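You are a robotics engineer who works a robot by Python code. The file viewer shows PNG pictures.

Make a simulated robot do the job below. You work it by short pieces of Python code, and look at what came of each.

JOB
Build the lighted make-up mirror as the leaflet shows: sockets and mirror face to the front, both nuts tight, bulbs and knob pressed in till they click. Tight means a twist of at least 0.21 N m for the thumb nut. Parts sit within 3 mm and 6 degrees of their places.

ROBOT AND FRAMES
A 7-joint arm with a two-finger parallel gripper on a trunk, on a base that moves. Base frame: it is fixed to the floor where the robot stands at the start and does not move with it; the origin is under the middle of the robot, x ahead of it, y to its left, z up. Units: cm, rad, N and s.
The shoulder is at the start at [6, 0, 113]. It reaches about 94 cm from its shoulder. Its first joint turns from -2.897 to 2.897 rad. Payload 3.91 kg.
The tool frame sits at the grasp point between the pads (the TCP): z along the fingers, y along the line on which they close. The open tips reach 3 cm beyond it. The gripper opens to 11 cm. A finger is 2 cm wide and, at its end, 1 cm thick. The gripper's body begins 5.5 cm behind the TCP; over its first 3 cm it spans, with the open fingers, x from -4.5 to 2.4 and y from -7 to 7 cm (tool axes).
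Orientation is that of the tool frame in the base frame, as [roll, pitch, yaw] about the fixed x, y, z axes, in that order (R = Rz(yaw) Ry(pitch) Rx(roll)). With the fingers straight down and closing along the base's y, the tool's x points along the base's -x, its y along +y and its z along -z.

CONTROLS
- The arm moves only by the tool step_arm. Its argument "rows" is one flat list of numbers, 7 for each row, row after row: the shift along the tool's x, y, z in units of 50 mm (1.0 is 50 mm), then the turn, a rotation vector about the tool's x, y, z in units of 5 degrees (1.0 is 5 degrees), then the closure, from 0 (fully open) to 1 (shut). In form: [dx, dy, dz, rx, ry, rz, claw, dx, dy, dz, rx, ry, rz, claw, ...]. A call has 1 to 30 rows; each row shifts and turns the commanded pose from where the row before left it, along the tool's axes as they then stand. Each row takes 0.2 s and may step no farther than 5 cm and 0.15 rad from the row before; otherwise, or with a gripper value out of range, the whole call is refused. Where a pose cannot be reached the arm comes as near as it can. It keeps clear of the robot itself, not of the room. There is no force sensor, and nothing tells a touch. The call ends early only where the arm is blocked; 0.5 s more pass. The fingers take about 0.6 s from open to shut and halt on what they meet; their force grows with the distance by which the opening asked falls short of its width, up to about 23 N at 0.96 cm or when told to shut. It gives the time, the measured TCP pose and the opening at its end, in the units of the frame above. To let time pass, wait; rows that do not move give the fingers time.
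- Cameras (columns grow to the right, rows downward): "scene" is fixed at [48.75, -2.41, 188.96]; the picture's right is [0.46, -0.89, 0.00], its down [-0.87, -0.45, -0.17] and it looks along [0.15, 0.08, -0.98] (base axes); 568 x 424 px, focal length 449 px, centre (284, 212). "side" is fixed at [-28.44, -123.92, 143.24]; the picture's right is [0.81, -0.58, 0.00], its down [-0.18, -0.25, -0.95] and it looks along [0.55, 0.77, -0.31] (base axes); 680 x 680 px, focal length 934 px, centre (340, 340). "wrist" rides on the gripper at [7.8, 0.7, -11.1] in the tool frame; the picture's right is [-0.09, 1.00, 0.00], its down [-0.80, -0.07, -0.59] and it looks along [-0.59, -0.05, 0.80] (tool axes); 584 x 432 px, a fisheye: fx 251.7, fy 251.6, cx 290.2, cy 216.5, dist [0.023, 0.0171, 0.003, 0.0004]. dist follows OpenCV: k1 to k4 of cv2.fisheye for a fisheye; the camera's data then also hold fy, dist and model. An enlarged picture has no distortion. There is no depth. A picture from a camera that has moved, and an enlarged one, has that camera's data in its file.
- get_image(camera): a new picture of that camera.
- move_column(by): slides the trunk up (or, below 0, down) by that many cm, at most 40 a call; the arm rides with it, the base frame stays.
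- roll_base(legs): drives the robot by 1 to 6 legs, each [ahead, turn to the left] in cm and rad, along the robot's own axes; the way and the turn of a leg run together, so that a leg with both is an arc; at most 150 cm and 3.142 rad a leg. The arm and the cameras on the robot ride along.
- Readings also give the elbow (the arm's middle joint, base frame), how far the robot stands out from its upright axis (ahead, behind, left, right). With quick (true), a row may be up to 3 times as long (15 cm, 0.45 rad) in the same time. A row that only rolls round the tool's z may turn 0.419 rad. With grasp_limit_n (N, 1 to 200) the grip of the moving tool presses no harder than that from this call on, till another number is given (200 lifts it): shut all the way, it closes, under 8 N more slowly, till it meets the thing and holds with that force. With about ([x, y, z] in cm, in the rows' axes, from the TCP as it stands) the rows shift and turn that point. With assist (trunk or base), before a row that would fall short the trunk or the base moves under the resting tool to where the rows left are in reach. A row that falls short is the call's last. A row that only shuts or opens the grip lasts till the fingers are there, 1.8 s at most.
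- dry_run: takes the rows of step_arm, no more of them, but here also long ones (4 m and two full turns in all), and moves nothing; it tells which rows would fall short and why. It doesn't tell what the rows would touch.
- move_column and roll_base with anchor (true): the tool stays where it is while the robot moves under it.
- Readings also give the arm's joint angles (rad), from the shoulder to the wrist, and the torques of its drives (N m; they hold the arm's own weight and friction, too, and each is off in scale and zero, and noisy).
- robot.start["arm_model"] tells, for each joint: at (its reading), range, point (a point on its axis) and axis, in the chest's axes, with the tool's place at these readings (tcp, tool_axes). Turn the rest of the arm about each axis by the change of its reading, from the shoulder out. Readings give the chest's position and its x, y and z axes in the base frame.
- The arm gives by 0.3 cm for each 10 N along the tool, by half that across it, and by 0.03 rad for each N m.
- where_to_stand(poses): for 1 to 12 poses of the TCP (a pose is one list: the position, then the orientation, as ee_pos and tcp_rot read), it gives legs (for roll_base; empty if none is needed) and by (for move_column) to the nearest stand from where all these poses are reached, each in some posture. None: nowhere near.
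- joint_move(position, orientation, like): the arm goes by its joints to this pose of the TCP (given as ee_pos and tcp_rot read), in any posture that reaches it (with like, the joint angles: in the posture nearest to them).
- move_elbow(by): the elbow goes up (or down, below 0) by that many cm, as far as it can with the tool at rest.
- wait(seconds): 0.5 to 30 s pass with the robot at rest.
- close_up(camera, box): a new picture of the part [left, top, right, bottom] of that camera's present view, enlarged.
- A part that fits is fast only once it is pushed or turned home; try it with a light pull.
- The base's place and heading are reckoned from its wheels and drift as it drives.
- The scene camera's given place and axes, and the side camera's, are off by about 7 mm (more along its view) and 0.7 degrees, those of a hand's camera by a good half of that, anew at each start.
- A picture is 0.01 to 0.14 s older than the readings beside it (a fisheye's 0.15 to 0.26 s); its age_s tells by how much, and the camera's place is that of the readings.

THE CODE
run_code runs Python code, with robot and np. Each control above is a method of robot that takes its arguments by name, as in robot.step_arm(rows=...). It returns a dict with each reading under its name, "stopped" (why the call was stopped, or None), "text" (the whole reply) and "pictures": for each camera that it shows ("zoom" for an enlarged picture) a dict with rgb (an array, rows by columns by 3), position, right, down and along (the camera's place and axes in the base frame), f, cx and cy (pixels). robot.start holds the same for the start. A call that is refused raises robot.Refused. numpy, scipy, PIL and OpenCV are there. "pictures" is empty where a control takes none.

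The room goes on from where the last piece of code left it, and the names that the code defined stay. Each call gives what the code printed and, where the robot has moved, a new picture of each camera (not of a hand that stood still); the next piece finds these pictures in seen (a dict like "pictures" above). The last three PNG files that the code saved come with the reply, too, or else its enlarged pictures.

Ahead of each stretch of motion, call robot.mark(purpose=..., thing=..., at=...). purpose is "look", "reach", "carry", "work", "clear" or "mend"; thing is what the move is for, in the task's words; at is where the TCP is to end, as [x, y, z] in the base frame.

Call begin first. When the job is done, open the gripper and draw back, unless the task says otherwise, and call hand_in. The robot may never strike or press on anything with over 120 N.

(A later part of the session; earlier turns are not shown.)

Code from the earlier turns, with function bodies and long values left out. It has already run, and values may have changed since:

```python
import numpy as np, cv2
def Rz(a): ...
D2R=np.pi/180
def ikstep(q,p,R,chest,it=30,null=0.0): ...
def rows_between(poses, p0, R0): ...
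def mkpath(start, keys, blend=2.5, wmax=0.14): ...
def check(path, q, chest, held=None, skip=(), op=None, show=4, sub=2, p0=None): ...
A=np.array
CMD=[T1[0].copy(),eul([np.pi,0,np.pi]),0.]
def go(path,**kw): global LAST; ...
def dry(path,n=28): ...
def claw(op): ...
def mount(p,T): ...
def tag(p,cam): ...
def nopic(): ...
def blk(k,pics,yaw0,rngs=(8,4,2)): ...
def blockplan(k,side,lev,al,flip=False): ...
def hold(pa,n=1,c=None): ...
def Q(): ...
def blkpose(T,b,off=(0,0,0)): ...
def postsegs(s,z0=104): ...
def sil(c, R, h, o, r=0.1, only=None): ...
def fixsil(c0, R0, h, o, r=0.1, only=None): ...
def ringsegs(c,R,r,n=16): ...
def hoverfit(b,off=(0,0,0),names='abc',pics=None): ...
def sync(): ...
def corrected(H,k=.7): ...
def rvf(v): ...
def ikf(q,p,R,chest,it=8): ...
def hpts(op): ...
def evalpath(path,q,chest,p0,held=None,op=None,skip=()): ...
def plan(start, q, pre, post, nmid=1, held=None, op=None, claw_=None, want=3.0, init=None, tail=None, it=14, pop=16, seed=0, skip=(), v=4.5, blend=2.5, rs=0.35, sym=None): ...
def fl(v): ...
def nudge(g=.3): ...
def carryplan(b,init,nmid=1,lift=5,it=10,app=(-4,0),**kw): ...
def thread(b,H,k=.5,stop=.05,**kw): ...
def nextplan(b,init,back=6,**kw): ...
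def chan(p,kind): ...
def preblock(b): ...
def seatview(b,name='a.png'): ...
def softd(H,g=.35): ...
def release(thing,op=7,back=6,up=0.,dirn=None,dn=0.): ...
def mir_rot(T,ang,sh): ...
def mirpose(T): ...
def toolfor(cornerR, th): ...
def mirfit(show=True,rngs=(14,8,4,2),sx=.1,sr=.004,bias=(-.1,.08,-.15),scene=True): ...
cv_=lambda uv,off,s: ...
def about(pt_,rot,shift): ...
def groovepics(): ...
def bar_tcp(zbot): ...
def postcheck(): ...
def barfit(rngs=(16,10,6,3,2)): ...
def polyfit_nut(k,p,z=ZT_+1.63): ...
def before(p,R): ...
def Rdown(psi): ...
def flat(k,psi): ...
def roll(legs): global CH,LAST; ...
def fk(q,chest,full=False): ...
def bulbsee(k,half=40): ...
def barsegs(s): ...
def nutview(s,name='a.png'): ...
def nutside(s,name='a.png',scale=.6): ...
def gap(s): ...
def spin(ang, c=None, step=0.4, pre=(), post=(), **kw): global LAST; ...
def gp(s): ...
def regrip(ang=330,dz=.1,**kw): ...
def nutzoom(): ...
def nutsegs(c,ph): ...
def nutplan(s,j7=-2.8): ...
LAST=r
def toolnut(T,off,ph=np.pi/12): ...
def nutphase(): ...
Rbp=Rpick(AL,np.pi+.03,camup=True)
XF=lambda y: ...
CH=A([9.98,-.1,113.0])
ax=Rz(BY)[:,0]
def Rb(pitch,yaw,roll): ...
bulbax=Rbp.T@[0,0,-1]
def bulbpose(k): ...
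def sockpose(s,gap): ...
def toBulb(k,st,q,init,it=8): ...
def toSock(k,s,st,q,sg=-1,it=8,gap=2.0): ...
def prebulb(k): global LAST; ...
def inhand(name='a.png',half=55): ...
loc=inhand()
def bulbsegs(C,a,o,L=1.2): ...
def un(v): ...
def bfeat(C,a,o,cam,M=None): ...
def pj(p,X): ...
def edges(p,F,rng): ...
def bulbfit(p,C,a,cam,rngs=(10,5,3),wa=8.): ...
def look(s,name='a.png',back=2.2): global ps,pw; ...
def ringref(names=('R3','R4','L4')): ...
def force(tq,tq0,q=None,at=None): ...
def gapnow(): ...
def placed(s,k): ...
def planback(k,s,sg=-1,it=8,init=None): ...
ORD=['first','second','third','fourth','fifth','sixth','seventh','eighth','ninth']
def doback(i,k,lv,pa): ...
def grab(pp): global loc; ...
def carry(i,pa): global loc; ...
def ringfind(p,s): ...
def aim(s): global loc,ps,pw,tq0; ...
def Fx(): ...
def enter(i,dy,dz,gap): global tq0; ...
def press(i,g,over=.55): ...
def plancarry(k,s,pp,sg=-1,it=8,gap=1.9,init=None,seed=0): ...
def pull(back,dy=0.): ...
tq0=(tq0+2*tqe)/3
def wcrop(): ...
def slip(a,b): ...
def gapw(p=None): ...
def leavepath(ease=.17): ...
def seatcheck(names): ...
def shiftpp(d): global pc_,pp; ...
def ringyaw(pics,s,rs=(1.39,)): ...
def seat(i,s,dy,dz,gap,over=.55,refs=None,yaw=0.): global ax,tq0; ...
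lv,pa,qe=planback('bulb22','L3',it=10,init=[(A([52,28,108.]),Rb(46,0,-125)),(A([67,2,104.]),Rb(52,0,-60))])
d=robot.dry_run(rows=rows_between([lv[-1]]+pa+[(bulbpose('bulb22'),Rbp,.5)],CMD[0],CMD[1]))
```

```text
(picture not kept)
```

```python
pp=doback(6,'bulb22',lv,pa); print(pp, bulbpose('bulb22')); seatcheck(['L2','L3'])
pc_,qe=plancarry('bulb22','L4',pp,it=10,init=[(A([69,0,107.]),Rb(52,0,-60)),(A([53,28,111.]),Rb(46,0,-125))]); print(np.round([p for p,R,c in pc_],1)[::3])
```

```text
t 394.0 pos [ 58.61  45.42 104.18] err [-0.3   0.05  0.02] rot [0.5 2.6 4. ] op 5.22 q [-0.95  0.68  0.11  1.71 -1.36  0.82 -1.03] 
t 399.9 pos [ 95.11 -14.28  91.5 ] err [ 0.16  0.22 -0.13] rot [2.6 4.2 5.9] op 5.01 q [ 0.34  1.2   0.24  0.99  0.01  0.31 -0.36] 
bulb22 n 72 r 1.904 by size [0.017 0.069 0.01 ] reading err [ 0.161  0.224 -0.134]
[ 97.305 -14.659  85.778] [ 97.449 -14.504  85.634]
  cost 97.3 rows 29 short 1.42 margin 0.45 j 4 maxstep 0.2 err 0.002 qend [-0.97  0.61  0.03  1.67 -1.26  0.77 -1.21] tail [-0.95  0.62  0.03  1.65 -1.25  0.76 -1.23]
  rows 29 ikerr 0.0 q [-0.97  0.61  0.03  1.67 -1.26  0.77 -1.21] margin 0.36 j 4 maxstep 0.2
    [(-0.96, 'held', 'bulbs', 0), (0.56, 'held', 'topbar', 28), (1.04, 'finger', 'bulb21', 0), (1.05, 'held', 'table', 0), (1.15, 'finger', 'bulbs', 0), (2.57, 'held', 'postL', 28)]
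[[ 97.3 -14.7  86.3]
 [ 95.  -13.6  92.2]
 [ 85.9  -9.3 100. ]
 [ 76.7  -5.  107.7]
 [ 68.2   0.6 113.8]
 [ 62.   11.3 113.6]
 [ 55.8  22.  113.3]
 [ 53.7  32.2 112.1]
 [ 57.   41.8 109.9]
 [ 60.3  45.2 109.1]]
at 400 s; pictures: scene, wrist, side, a.png, b.png
```

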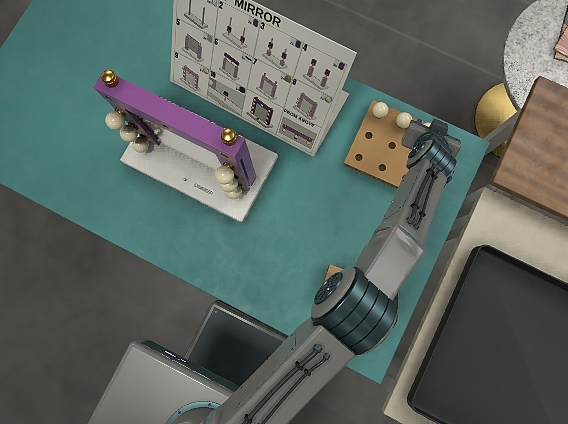

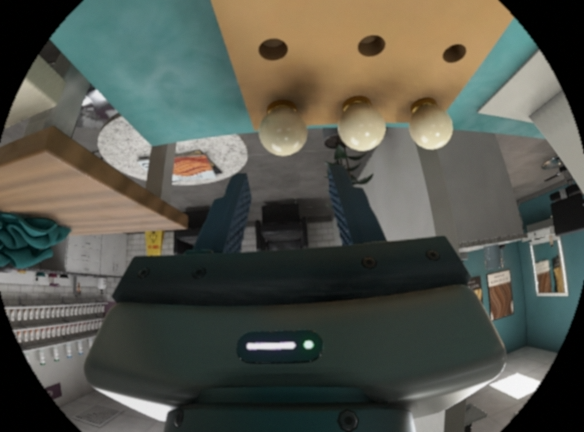

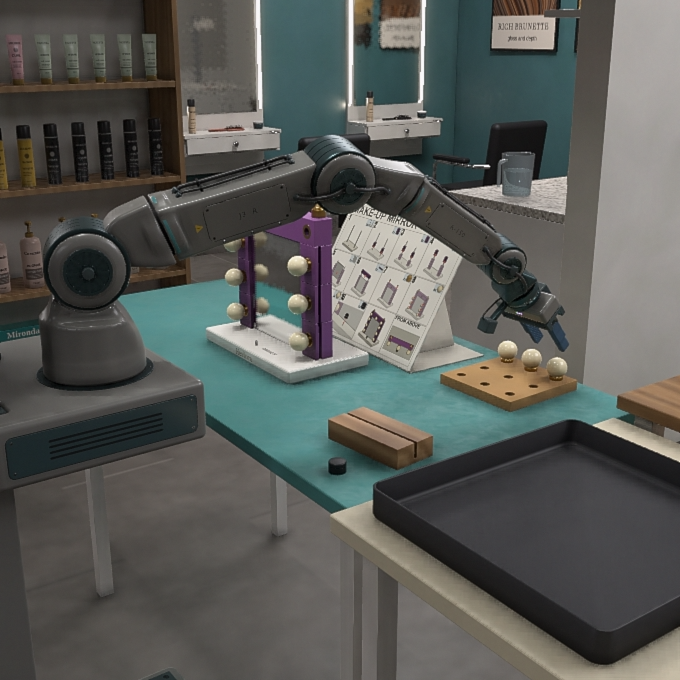

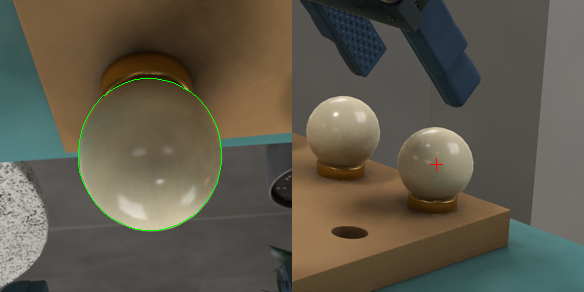

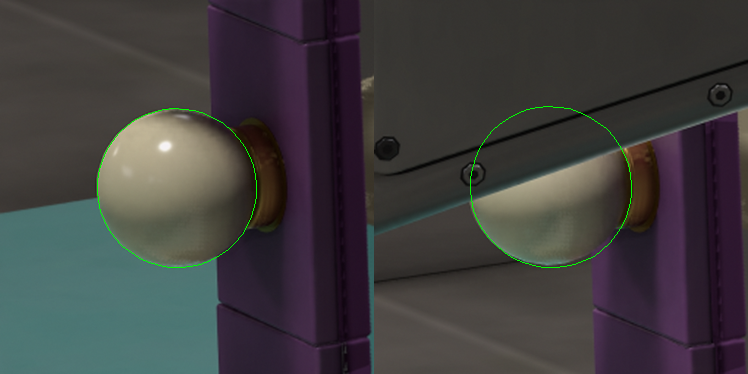

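```python
shiftpp([.03,.05,-.03]); grab(pp); carry(6,pc_); am=aim('L4')
```

```text
t 401.7 pos [ 97.43 -14.44  85.62] err [ 0.09  0.17 -0.13] rot [1.1 4.2 5.6] op 3.63 q [ 0.31  1.4   0.24  0.73  0.    0.36 -0.38] 
inhand n 72 r 1.903 loc [-0.039  0.003  1.892] raw [-0.032  0.004  1.881]
t 407.9 pos [ 60.71  44.89 109.21] err [-0.12 -0.23  0.16] rot [ 2.9 -0.4  5.7] op 3.63 q [-0.97  0.6   0.02  1.68 -1.26  0.75 -1.21] 
inhand n 72 r 1.905 loc [-0.022  0.01   1.891] raw [-0.02   0.01   1.889]
ring wrist [-0.    -0.156  0.402] 1.372 68 side [-0.    -0.012  0.016] 1.404 66
wrist dC [ 0.025  0.015 -0.066] axis [-0.     0.013 -0.008] [('sph', 0.1), ('sph', 0.3), ('col', 0.1), ('stem', 3.2), ('stem', -1.1)]
side dC [-0.082  0.038 -0.063] [('sph', -1.4), ('sph', -0.1), ('stem', 3.1), ('stem', -0.6), ('col', 0.4)]
dy 0.06 dz -0.03 (by reading -0.11) gap 1.90 (wrist 2.15)
at 408 s; pictures: scene, wrist, side, a.png
```

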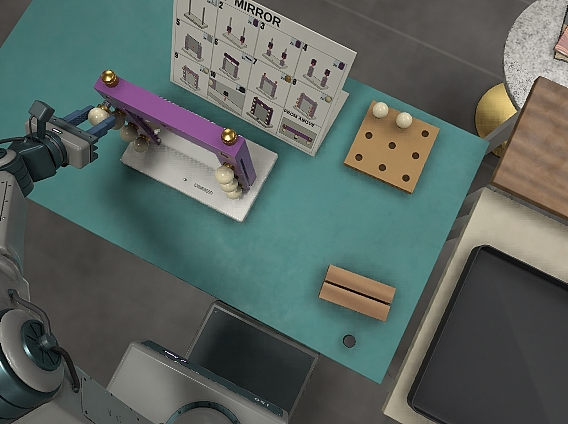

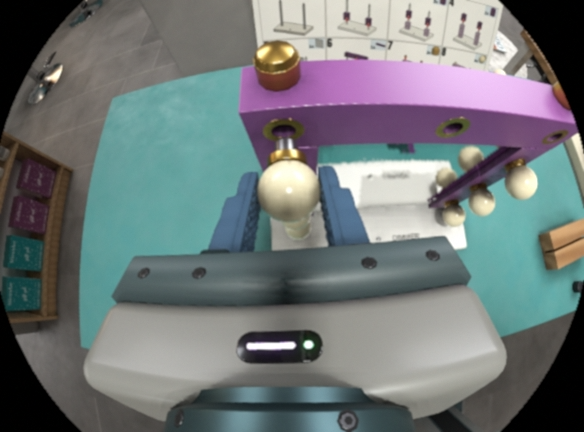

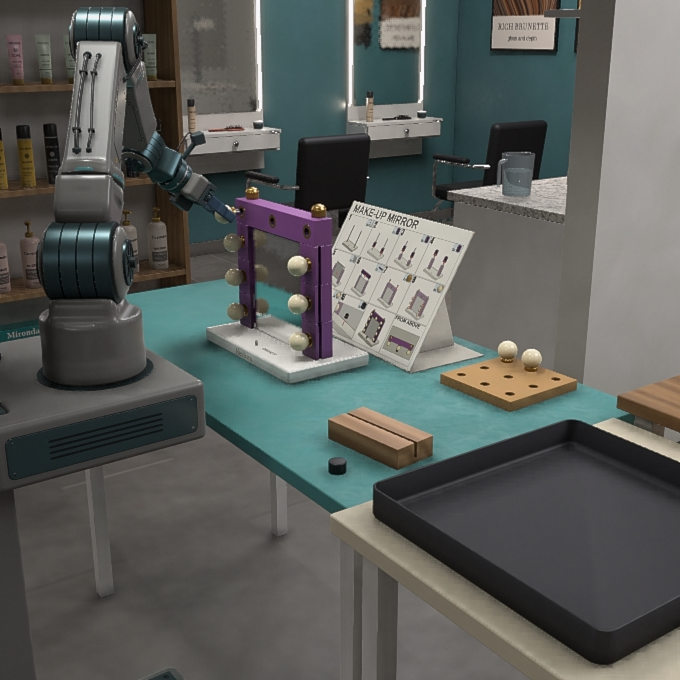

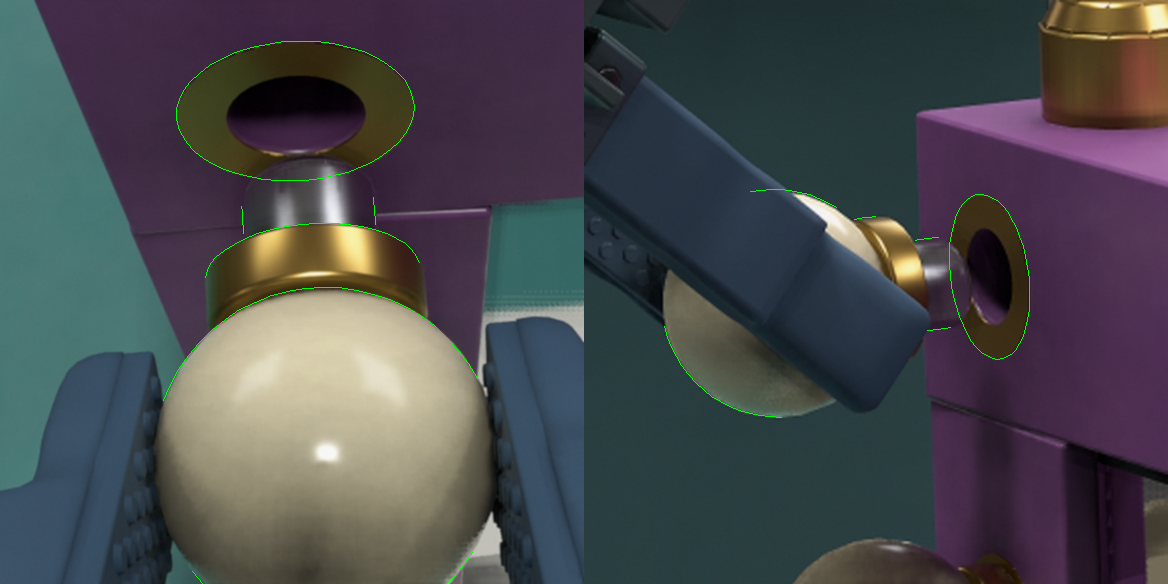

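```python
seat(6,'L4',.04,-.02,2.02,over=.6,refs=('R4',))
placed('L4','bulb22')
lv,pa,qe=planback('bulb21','L4',it=10,init=[(A([53,28,112.]),Rb(46,0,-125)),(A([68,1,110.]),Rb(52,0,-60))]); print(np.round([p for p,R,c in pa],1)[::3])
```

```text
t 409.1 pos [ 62.08  45.08 109.13] err [-0.17 -0.07  0.1 ] rot [ 2.9 -0.4  5.7] op 3.63 q [-0.95  0.62  0.02  1.65 -1.25  0.74 -1.24] 
  entered: gap (0.61, 0.268, 0.0) F [ 0.5  0.2 -0.1]
{'R4': (array([-0.  , -0.  ,  0.02]), np.float64(1.4), 72)}
t 410.3 pos [ 62.7   45.07 109.02] err [-0.76 -0.07 -0.01] rot [3.6 2.6 0.5] op 3.63 q [-0.94  0.63  0.02  1.62 -1.23  0.74 -1.26] 
{'R4': (array([-0.  , -0.  ,  0.02]), np.float64(1.4), 72)}
  pressed: gap (0.02, 0.299, 0.0) F [11.8  4.3 -0.9] overtravel 0.62 by reading 0.59
t 411.0 pos [ 62.7   45.06 109.01] err [ 0.03 -0.13 -0.02] rot [ 4.9 -0.4  1. ] op 3.63 q [-0.94  0.62  0.02  1.63 -1.24  0.74 -1.25] 
  pulled: gap (0.02, 0.3, 0.0) F [ 0.3  0.2 -1.6]
  slip px [0.02 0.04]
in hand: dC [-0.039 -0.015  0.077] axis [ 0.094  0.014 -0.09 ] [('sph', -0.1), ('sph', -0.1), ('col', 0.2), ('stem', -2.2), ('stem', -1.2)]
  cost 53.0 rows 27 short 0.0 margin 0.59 j 4 maxstep 0.11 err 0.002 qend [ 0.15  1.14  0.02  1.09  0.38  0.25 -0.51] tail [ 0.14  1.3  -0.    0.89  0.38  0.28 -0.49]
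  rows 27 ikerr 0.0001 q [ 0.15  1.14  0.02  1.09  0.38  0.25 -0.51] margin 0.51 j 4 maxstep 0.11
    [(0.77, 'finger', 'inL4', 0), (2.93, 'finger', 'bulb21', 26), (2.97, 'finger', 'bulb20', 26), (3.65, 'finger', 'nutR', 12)]
[[ 58.6  44.7 110.8]
 [ 55.6  39.  113.4]
 [ 52.2  32.3 116.4]
 [ 54.7  23.9 117.1]
 [ 63.   13.6 115.4]
 [ 71.3   4.2 113.1]
 [ 78.5  -0.  106.8]
 [ 85.7  -3.7 100.1]
 [ 92.7  -7.3  93.5]]
at 411 s; pictures: scene, wrist, side, a.png
```

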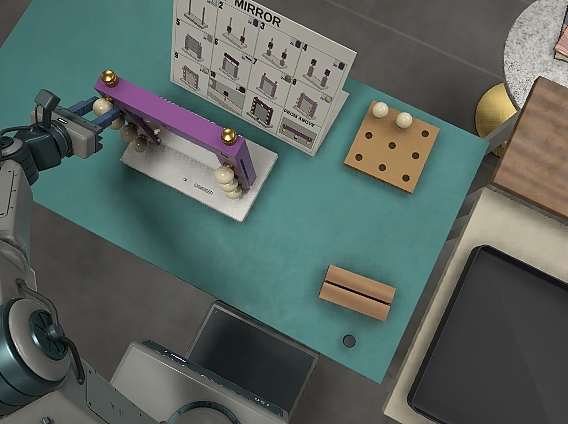

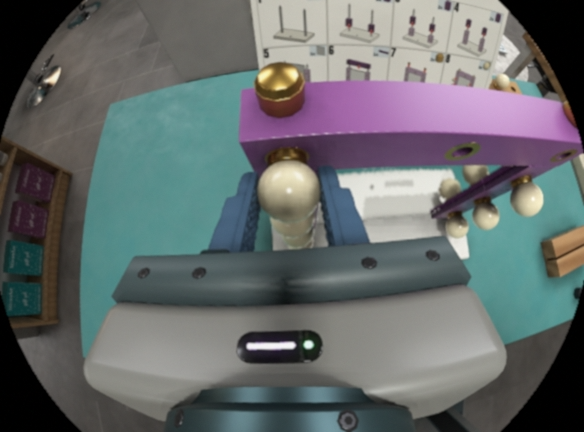

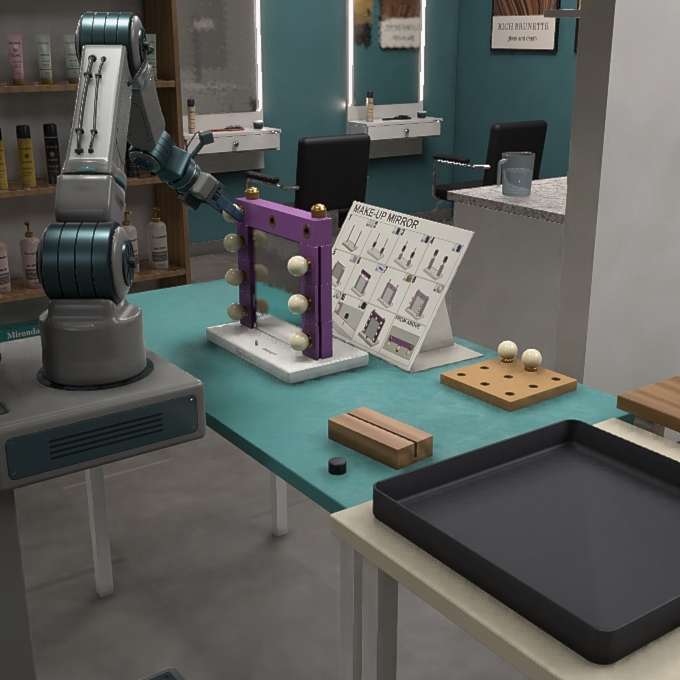

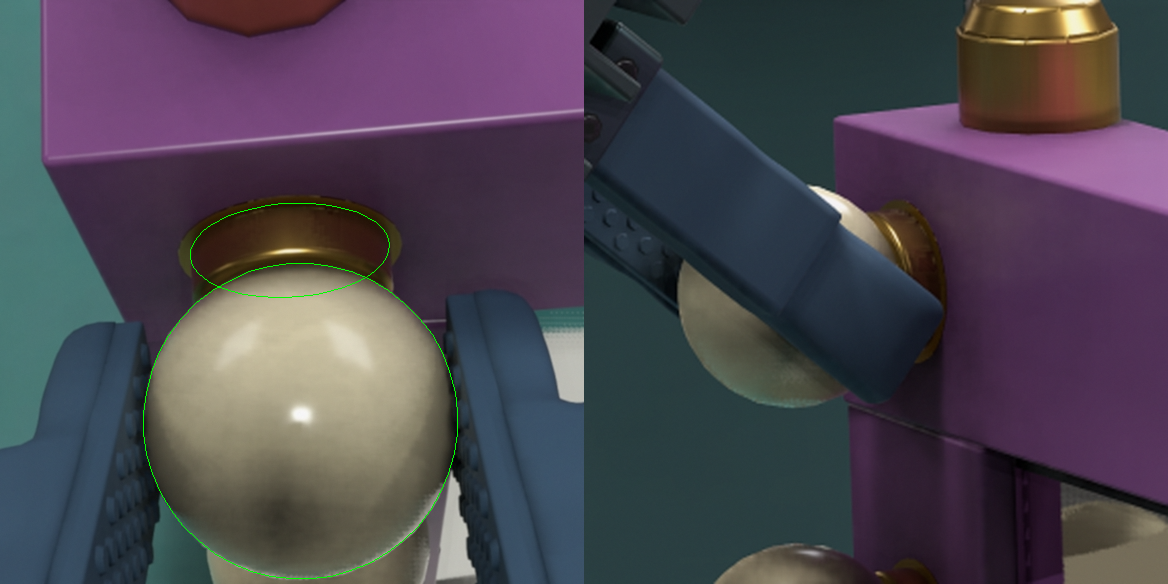

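```python
w0=wcrop()
for j in range(2):
    LAST=robot.wait(seconds=.5); print(LAST['clock'],LAST['joint torques'],force(LAST['joint torques'],tq0),slip(w0,wcrop()))
print(tq0); nopic()
```

```text
411.5 [-1.82, -19.81, 1.08, -6.68, -0.3, -0.09, -0.04] (array([-1.6,  1.1, -2. ]), array([ 0.2 ,  0.14,  0.26, -0.26,  0.05,  0.04, -0.11])) [0.04 0.15]
412.0 [-2.12, -20.06, 1.32, -6.44, -0.29, -0.1, -0.05] (array([-2.4,  1. , -1.7]), array([ 0.19,  0.05,  0.26, -0.09,  0.01,  0.02, -0.12])) [0.01 0.19]
[ -0.77  -21.27   -0.405  -7.23   -0.67    0.28    0.07 ]
at 412 s; pictures: scene, wrist, side, z.png
```

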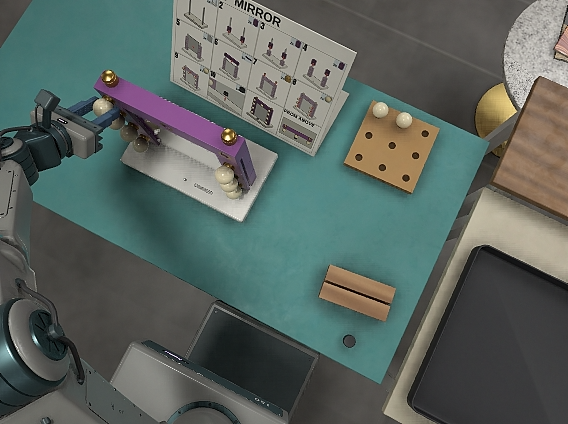

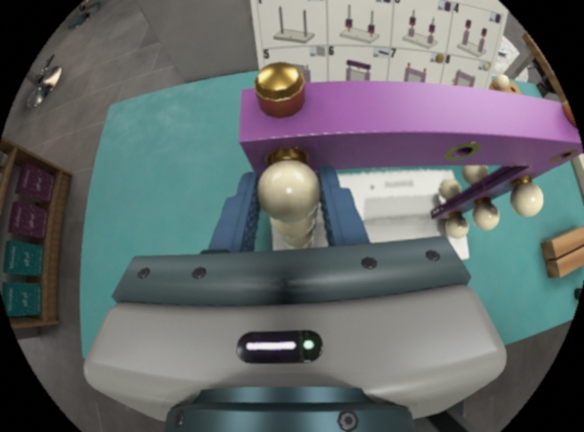

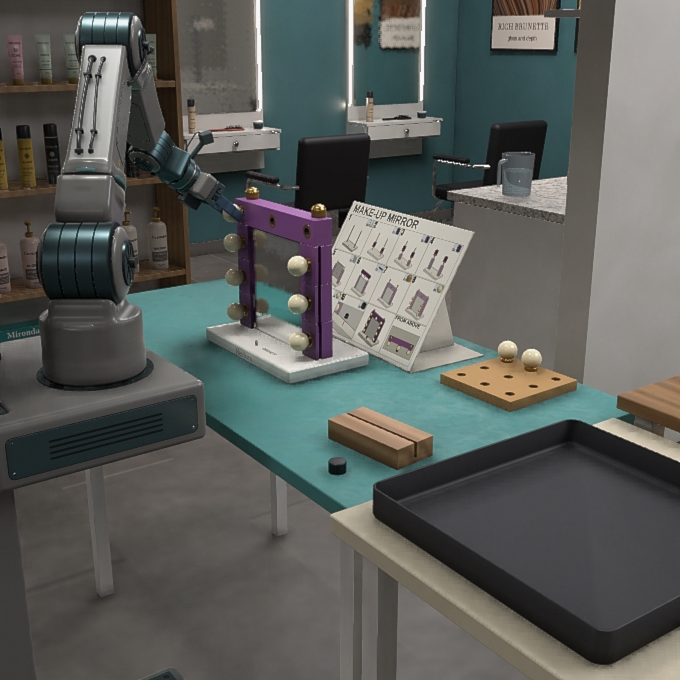

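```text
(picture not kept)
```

```python
def pull(back,dy=0.):
    go(hold(mkpath(CMD,[(CMD[0]-ax*back+[0,dy,0],None,1,.42)],blend=.2),4)); F=Fx(); g=gapnow(); print('  pulled: gap',g,'F',F); return F,g[0]
d=robot.dry_run(rows=rows_between([lv[-1]]+pa,CMD[0],CMD[1])); print(d['text'][:300]); assert 'every row' in d['text']
pp=doback(7,'bulb21',lv,pa); print(pp, bulbpose('bulb21')); seatcheck(['L3','L4'])
pc_,qe=plancarry('bulb21','M4',pp,it=10,init=[(A([71,0,109.]),Rb(52,0,-60)),(A([55,22,112.]),Rb(46,0,-130))]); print(np.round([p for p,R,c in pc_],1)[::3])
```

```text
every row is in reach
t 413.7 pos [ 58.55  45.1  110.78] err [-0.29 -0.11  0.25] rot [ 3.6 -4.4  2.5] op 5.23 q [-1.    0.56  0.04  1.71 -1.24  0.8  -1.21] 
t 419.4 pos [94.95 -8.22 91.69] err [0.2  0.09 0.05] rot [5.  0.3 4.8] op 5.03 q [ 0.15  1.14  0.03  1.08  0.37  0.25 -0.5 ] 
bulb21 n 72 r 1.892 by size [ 0.209 -0.041  0.06 ] reading err [0.199 0.092 0.054]
[97.261 -8.446 85.643] [97.251 -8.312 85.636]
  cost 93.4 rows 29 short 1.37 margin 0.48 j 4 maxstep 0.18 err 0.002 qend [-0.86  0.4  -0.02  2.04 -1.51  0.61 -1.  ] tail [-0.85  0.41 -0.03  2.02 -1.51  0.6  -1.02]
  rows 29 ikerr 0.0 q [-0.86  0.4  -0.02  2.04 -1.51  0.61 -1.  ] margin 0.38 j 4 maxstep 0.18
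    [(-0.91, 'held', 'bulbs', 0), (0.56, 'held', 'topbar', 28), (0.92, 'held', 'table', 0), (1.01, 'finger', 'bulb20', 0), (1.02, 'finger', 'bulbs', 0), (2.58, 'held', 'bulb20', 1)]
[[ 97.3  -8.4  86.2]
 [ 94.8  -8.   91.9]
 [ 85.   -6.2  99.1]
 [ 75.2  -4.3 106.2]
 [ 68.3   1.9 109.4]
 [ 62.3   9.7 111.4]
 [ 56.3  17.5 113.3]
 [ 55.1  24.3 112.6]
 [ 57.3  30.5 110. ]
 [ 60.3  32.7 109.1]]
at 419 s; pictures: scene, wrist, side, a.png, b.png
```

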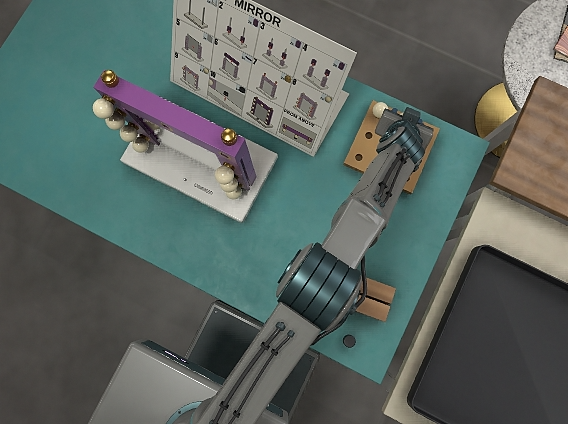

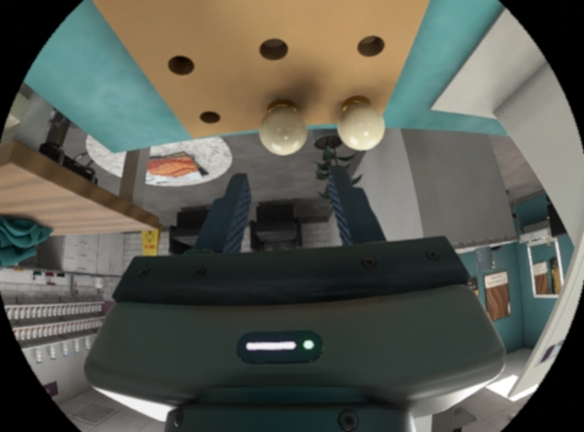

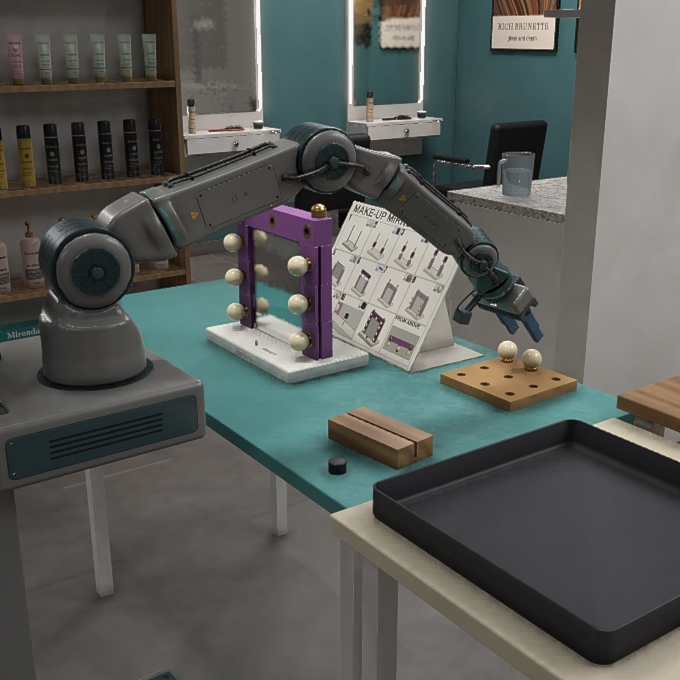

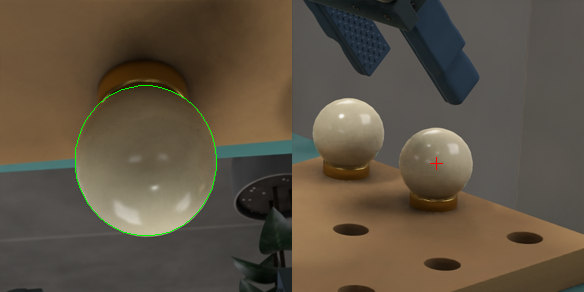

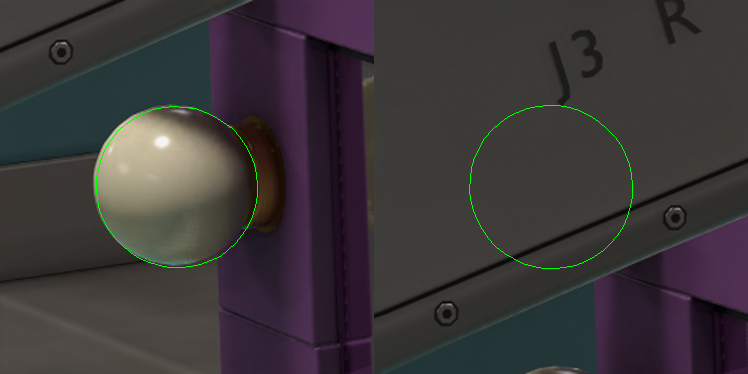

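```python
shiftpp([-.06,.04,.03]); grab(pp); carry(7,pc_); am=aim('M4'); seatcheck(['L3','L4'])
```

```text
t 421.8 pos [97.41 -8.33 85.61] err [ 0.21  0.08 -0.06] rot [2.7 2.2 2.9] op 3.61 q [ 0.14  1.34  0.    0.84  0.36  0.3  -0.47] 
inhand n 72 r 1.916 loc [-0.048  0.001  1.771] raw [-0.092 -0.003  1.846]
t 428.0 pos [ 60.78  32.6  109.07] err [-0.07 -0.03  0.09] rot [6.8 1.6 5.3] op 3.61 q [-0.85  0.4  -0.03  2.04 -1.53  0.59 -0.99] 
inhand n 72 r 1.919 loc [-0.023  0.008  1.755] raw [-0.081  0.003  1.853]
ring wrist [0.    0.015 0.301] 1.394 64 side [-0.    -0.009  0.019] 1.404 68
wrist dC [ 0.036  0.009 -0.087] axis [ 0.     0.007 -0.004] [('sph', 0.0), ('sph', -0.8), ('col', 0.3), ('stem', 1.2), ('stem', -1.0)]
side dC [ 0.026 -0.032 -0.092] [('sph', 0.1), ('sph', -0.8), ('stem', 0.2), ('stem', -3.0), ('col', 1.5)]
dy 0.05 dz 0.06 (by reading -0.05) gap 1.86 (wrist 2.01)
at 428 s; pictures: scene, wrist, side, a.png, b.png
```

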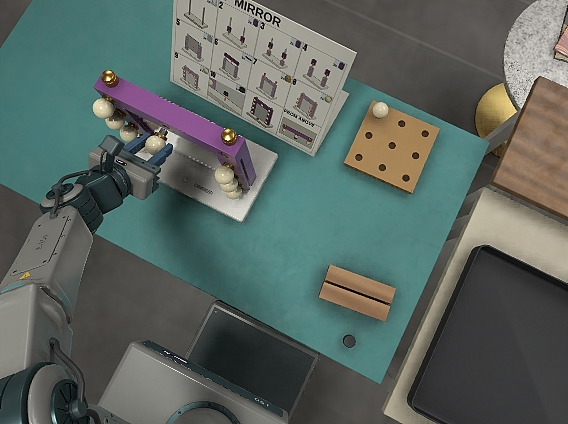

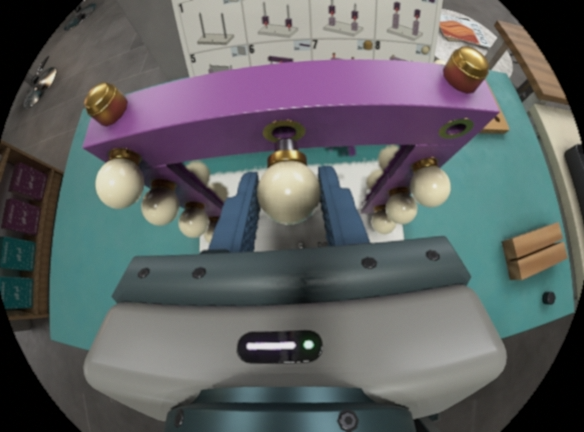

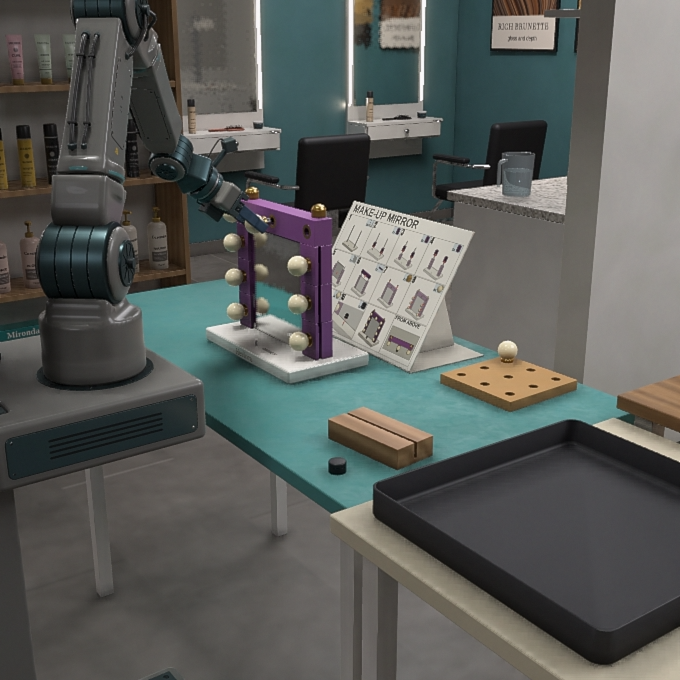

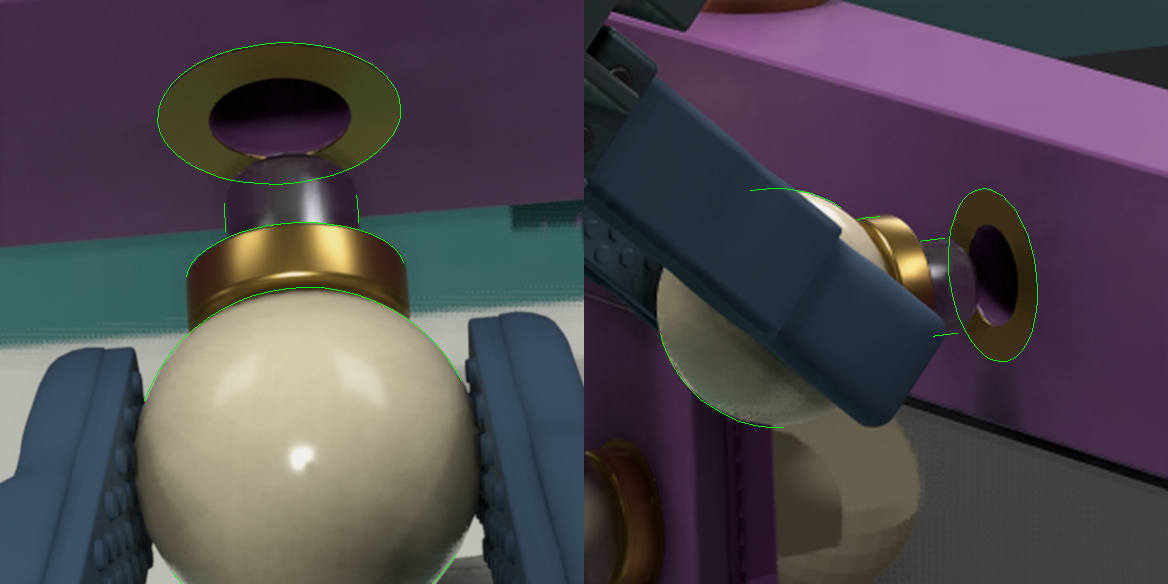

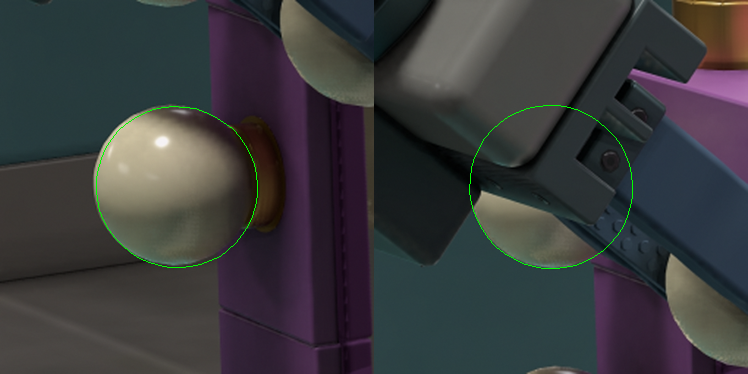

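```python
seat(7,'M4',.03,.04,1.92,over=.58)
placed('M4','bulb21'); Rbp0=Rbp.copy(); Rbp=Rz(18*D2R)@Rbp0
def planback(k,s,sg=-1,it=8,init=None):
    lv=leavepath(); st=lv[-1]; q=ikstep(Q(),st[0],st[1],CH)[0]; pp=bulbpose(k); h=un(Rbp[:,2]*[1,1,0])
    pa,qe=plan(st,q,[],[(pp-h*2.5+[0,0,6],Rbp,claw(5),3.5)],tail=[(pp,None,None,3)],init=init,it=it,want=3.5)
    check(pa,q,CH,p0=st[:2],show=6); return lv,pa,qe
lv,pa,qe=planback('bulb20','M4',it=10,init=[(A([55,22,113.]),Rb(46,0,-125)),(A([71,-2,109.]),Rb(52,5,-55))]); print(np.round([p for p,R,c in pa],1)[::3])
_=check(mkpath(pa[-1],[(bulbpose('bulb20')+[0,0,3.5],None,None,2),(bulbpose('bulb20'),None,None,2)],blend=1),qe,CH,p0=pa[-1][:2],show=7)
```

```text
t 429.3 pos [ 62.04  32.43 109.12] err [-0.13 -0.22  0.1 ] rot [6.8 1.6 3.3] op 3.61 q [-0.84  0.42 -0.04  2.01 -1.52  0.58 -1.02] 
  entered: gap (0.51, 0.242, 0.04) F [-1.  -0.1  1.2]
t 430.4 pos [ 62.65  32.52 109.06] err [-0.61 -0.13  0.04] rot [7.6 7.6 0. ] op 3.61 q [-0.83  0.43 -0.03  1.99 -1.5   0.57 -1.05] 
  pressed: gap (0.02, 0.303, 0.0) F [11.2  3.8  2.9] overtravel 0.6 by reading 0.48
t 431.7 pos [ 62.64  32.52 109.05] err [ 0.15 -0.15  0.03] rot [6.8 0.6 1.3] op 3.61 q [-0.83  0.42 -0.04  2.   -1.52  0.58 -1.02] 
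  pulled: gap (0.02, 0.303, 0.0) F [-3.2 -0.7 -1.2]
  slip px [0.05 0.53]
in hand: dC [-0.077 -0.018  0.179] axis [ 0.097  0.014 -0.093] [('sph', -0.1), ('sph', -0.1), ('col', 0.2), ('stem', 2.2), ('stem', -0.9)]
  cost 46.9 rows 24 short 0.02 margin 0.55 j 4 maxstep 0.13 err 0.0018 qend [ 0.18  1.16  0.12  1.04  0.6   0.38 -1.  ] tail [ 0.15  1.32  0.09  0.86  0.59  0.4  -0.97]
  rows 24 ikerr 0.0001 q [ 0.18  1.16  0.12  1.04  0.6   0.38 -1.  ] margin 0.45 j 4 maxstep 0.13
    [(0.78, 'finger', 'inM4', 0), (3.04, 'finger', 'bulb20', 23), (3.59, 'finger', 'nutR', 10), (3.61, 'body', 'leaflet', 22), (4.09, 'finger', 'topbar', 10), (4.77, 'finger', 'leaflet', 19)]
[[ 58.5  32.3 110.8]
 [ 57.1  27.5 113.6]
 [ 55.4  21.9 117. ]
 [ 60.4  15.2 116. ]
 [ 69.8   7.8 112.3]
 [ 78.3   2.2 107.4]
 [ 85.6  -0.2 100.5]
 [ 92.8  -2.7  93.6]]
  rows 5 ikerr 0.0001 q [ 0.14  1.35  0.08  0.81  0.59  0.41 -0.96] margin 0.71 j 2 maxstep 0.09
    [(0.22, 'finger', 'bulb20', 3), (0.74, 'finger', 'bulbs', 4), (2.75, 'finger', 'table', 4), (3.87, 'body', 'leafback', 2), (3.87, 'body', 'leaflet', 1), (4.67, 'body', 'bulb20', 4), (5.68, 'cam', 'bulbs', 4)]
at 432 s; pictures: scene, wrist, side, a.png
```

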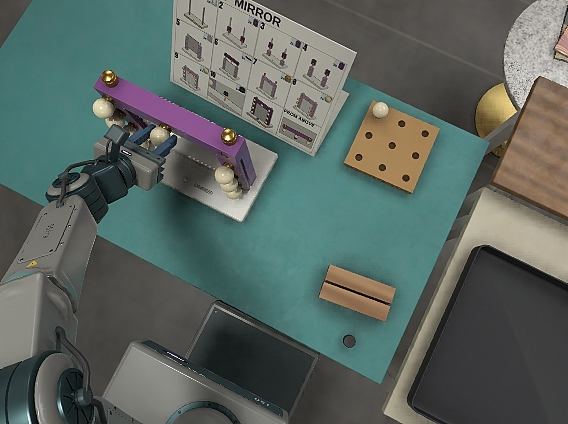

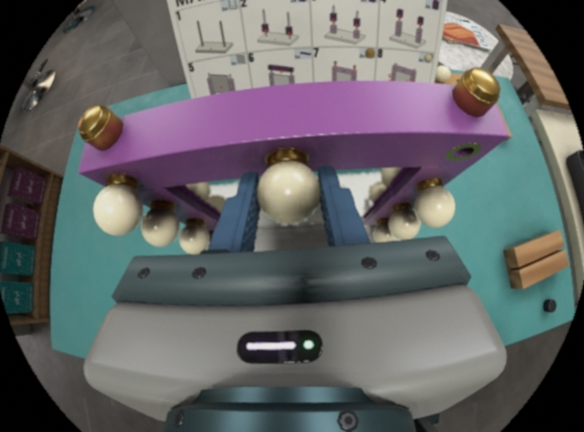

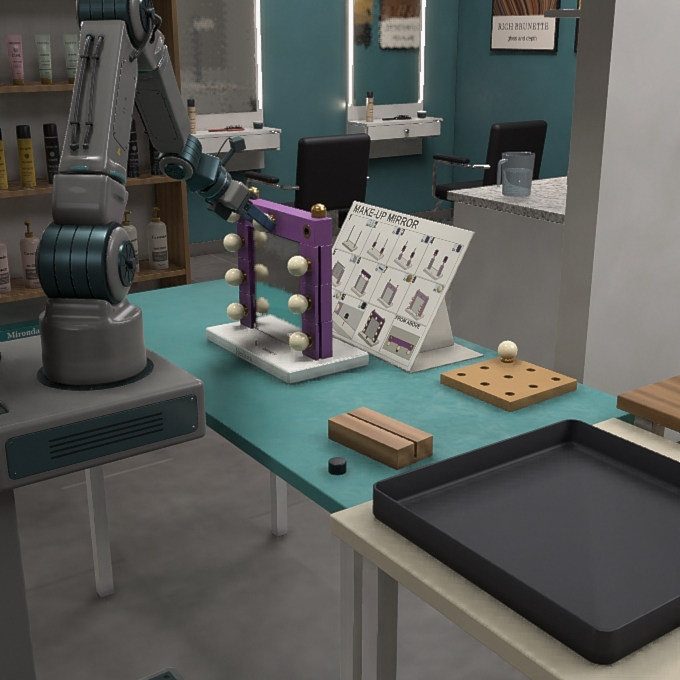

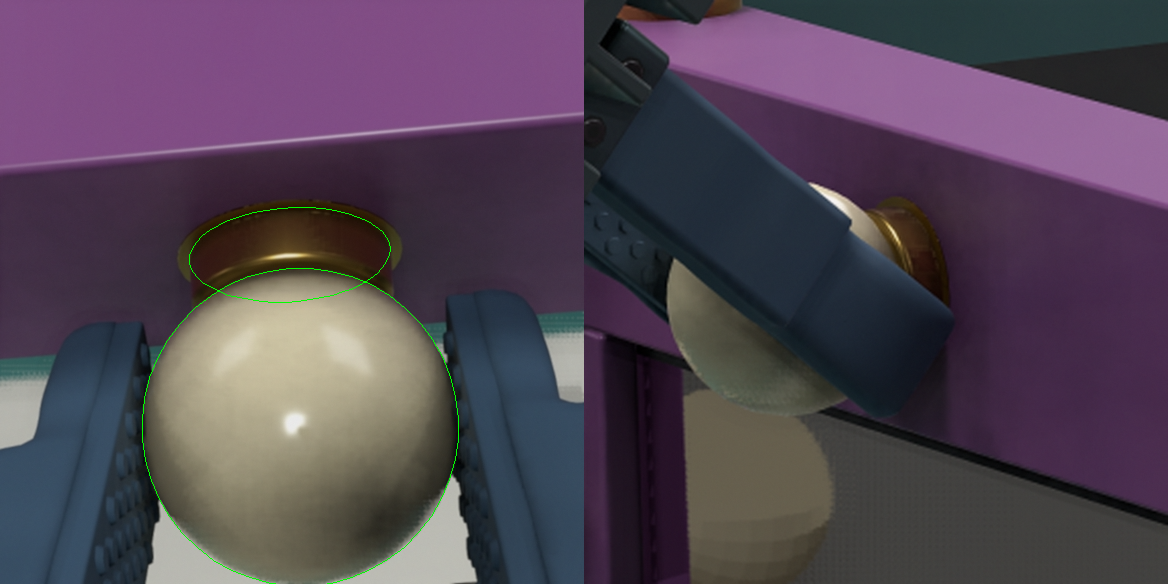

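```python
d=robot.dry_run(rows=rows_between([lv[-1]]+pa,CMD[0],CMD[1])); print(d['text'][:300]); assert 'every row' in d['text']
pp=doback(8,'bulb20',lv,pa); print(pp, bulbpose('bulb20')); seatcheck(['L4','M4'])
_plan=plan
def plan(*a,**k): k.setdefault('want',3.5); return _plan(*a,**k)
pc_,qe=plancarry('bulb20','R4',pp,it=10,init=[(A([76,-3,106.]),Rb(50,5,-45)),(A([57,11,112.]),Rb(46,0,-130))]); print(np.round([p for p,R,c in pc_],1)[::3])
```

```text
every row is in reach
t 433.3 pos [ 58.67  32.71 110.51] err [ 0.01  0.02 -0.01] rot [ 4.9  3.6 11. ] op 5.23 q [-0.87  0.34 -0.    2.08 -1.47  0.63 -1.03] 
t 438.4 pos [95.07 -3.04 91.59] err [ 0.3   0.3  -0.04] rot [5.1 3.  3.3] op 5.03 q [ 0.18  1.17  0.13  1.02  0.58  0.39 -0.98] 
bulb20 n 72 r 1.887 by size [ 0.302 -0.033  0.083] reading err [ 0.3    0.3   -0.044]
[97.126 -2.829 85.761] [97.124 -2.497 85.634]
  cost 76.9 rows 28 short 1.44 margin 0.3 j 4 maxstep 0.2 err 0.002 qend [-0.6   0.23  0.01  2.31 -1.9   0.49 -0.77] tail [-0.59  0.25 -0.    2.29 -1.91  0.48 -0.78]
  rows 28 ikerr 0.0 q [-0.6   0.23  0.01  2.31 -1.9   0.49 -0.77] margin 0.2 j 4 maxstep 0.2
    [(-0.98, 'held', 'bulbs', 0), (0.56, 'held', 'topbar', 27), (1.03, 'held', 'table', 0), (1.13, 'finger', 'bulbs', 0), (2.57, 'held', 'postR', 27), (2.6, 'held', 'colR', 27)]
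[[ 97.1  -2.8  86.3]
 [ 94.8  -3.1  92.5]
 [ 85.2  -4.  101.6]
 [ 75.8  -1.7 107.6]
 [ 66.7   5.6 108.8]
 [ 57.9  12.7 109.9]
 [ 57.   15.7 109.8]
 [ 57.5  18.  109.4]
 [ 58.2  20.  109.1]
 [ 60.5  20.2 109.1]]
at 438 s; pictures: scene, wrist, side, a.png, b.png
```

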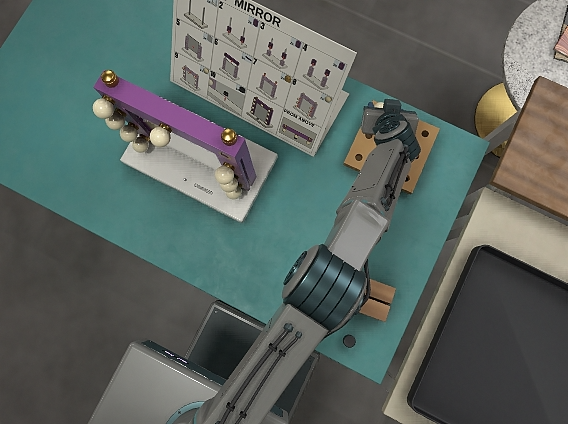

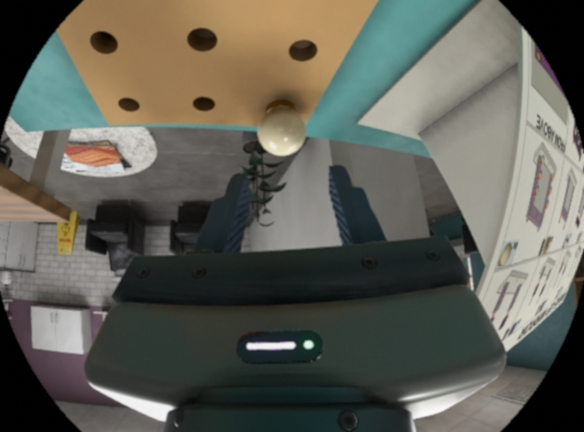

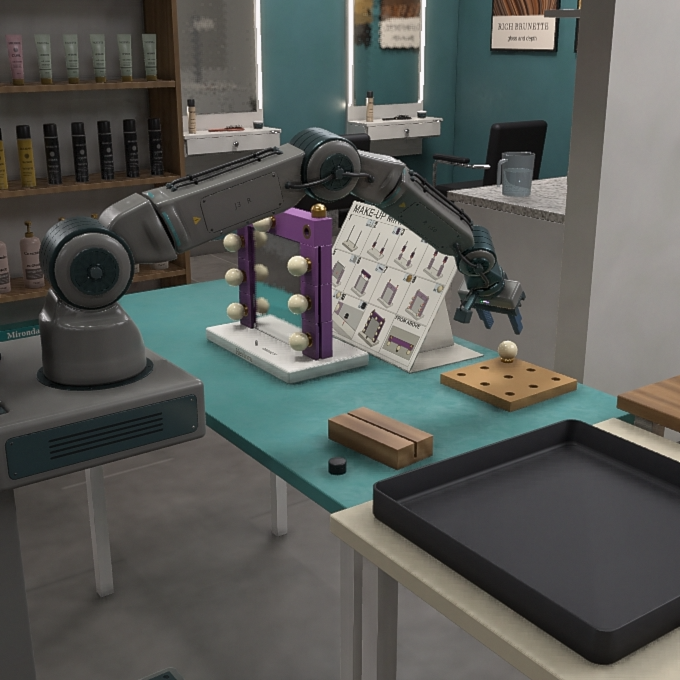

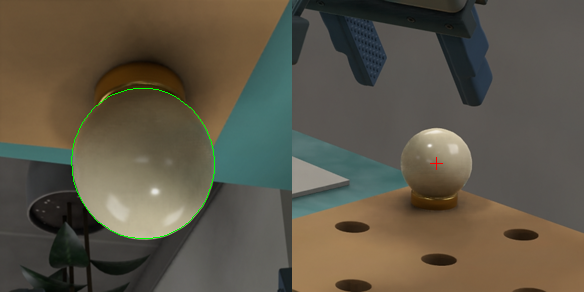

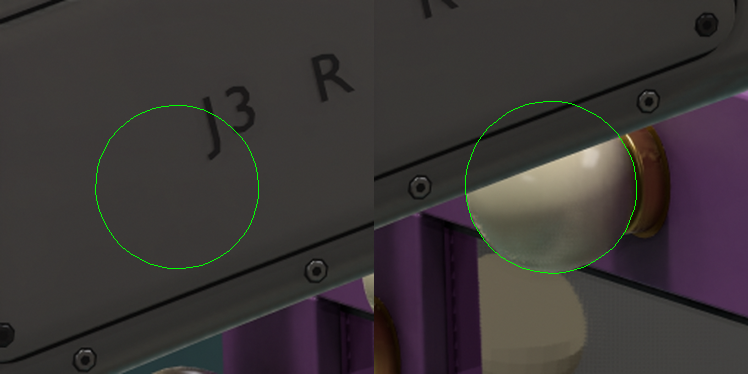

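```python
shiftpp([-.1,.05,0]); grab(pp); carry(8,pc_); am=aim('R4'); Rbp=Rbp0
```

```text
t 440.3 pos [97.1  -2.79 85.6 ] err [ 0.07 -0.01 -0.16] rot [4.1 5.9 7.3] op 3.63 q [ 0.16  1.36  0.11  0.8   0.56  0.42 -0.95] 
inhand n 72 r 1.89 loc [-0.179  0.002  1.934] raw [-0.118  0.007  1.831]
t 446.4 pos [ 60.83  19.92 109.17] err [ 0.1  -0.22 -0.02] rot [5.6 4.6 3.7] op 3.63 q [-0.56  0.23  0.03  2.31 -1.91  0.48 -0.77] 
inhand n 72 r 1.892 loc [-0.156  0.002  1.93 ] raw [-0.103  0.007  1.84 ]
ring wrist [-0.    -0.178  0.266] 1.379 64 side [-0.    -0.01   0.024] 1.404 69
wrist dC [ 0.074  0.008 -0.162] axis [-0.     0.009  0.012] [('sph', 0.3), ('sph', 0.2), ('col', 0.1), ('stem', 1.3), ('stem', -0.5)]
side dC [-0.165  0.118  0.035] [('sph', 0.8), ('sph', -0.7), ('stem', 0.7), ('stem', -1.1), ('col', 2.2)]
dy 0.05 dz 0.07 (by reading 0.08) gap 1.69 (wrist 1.86)
at 446 s; pictures: scene, wrist, side, a.png
```

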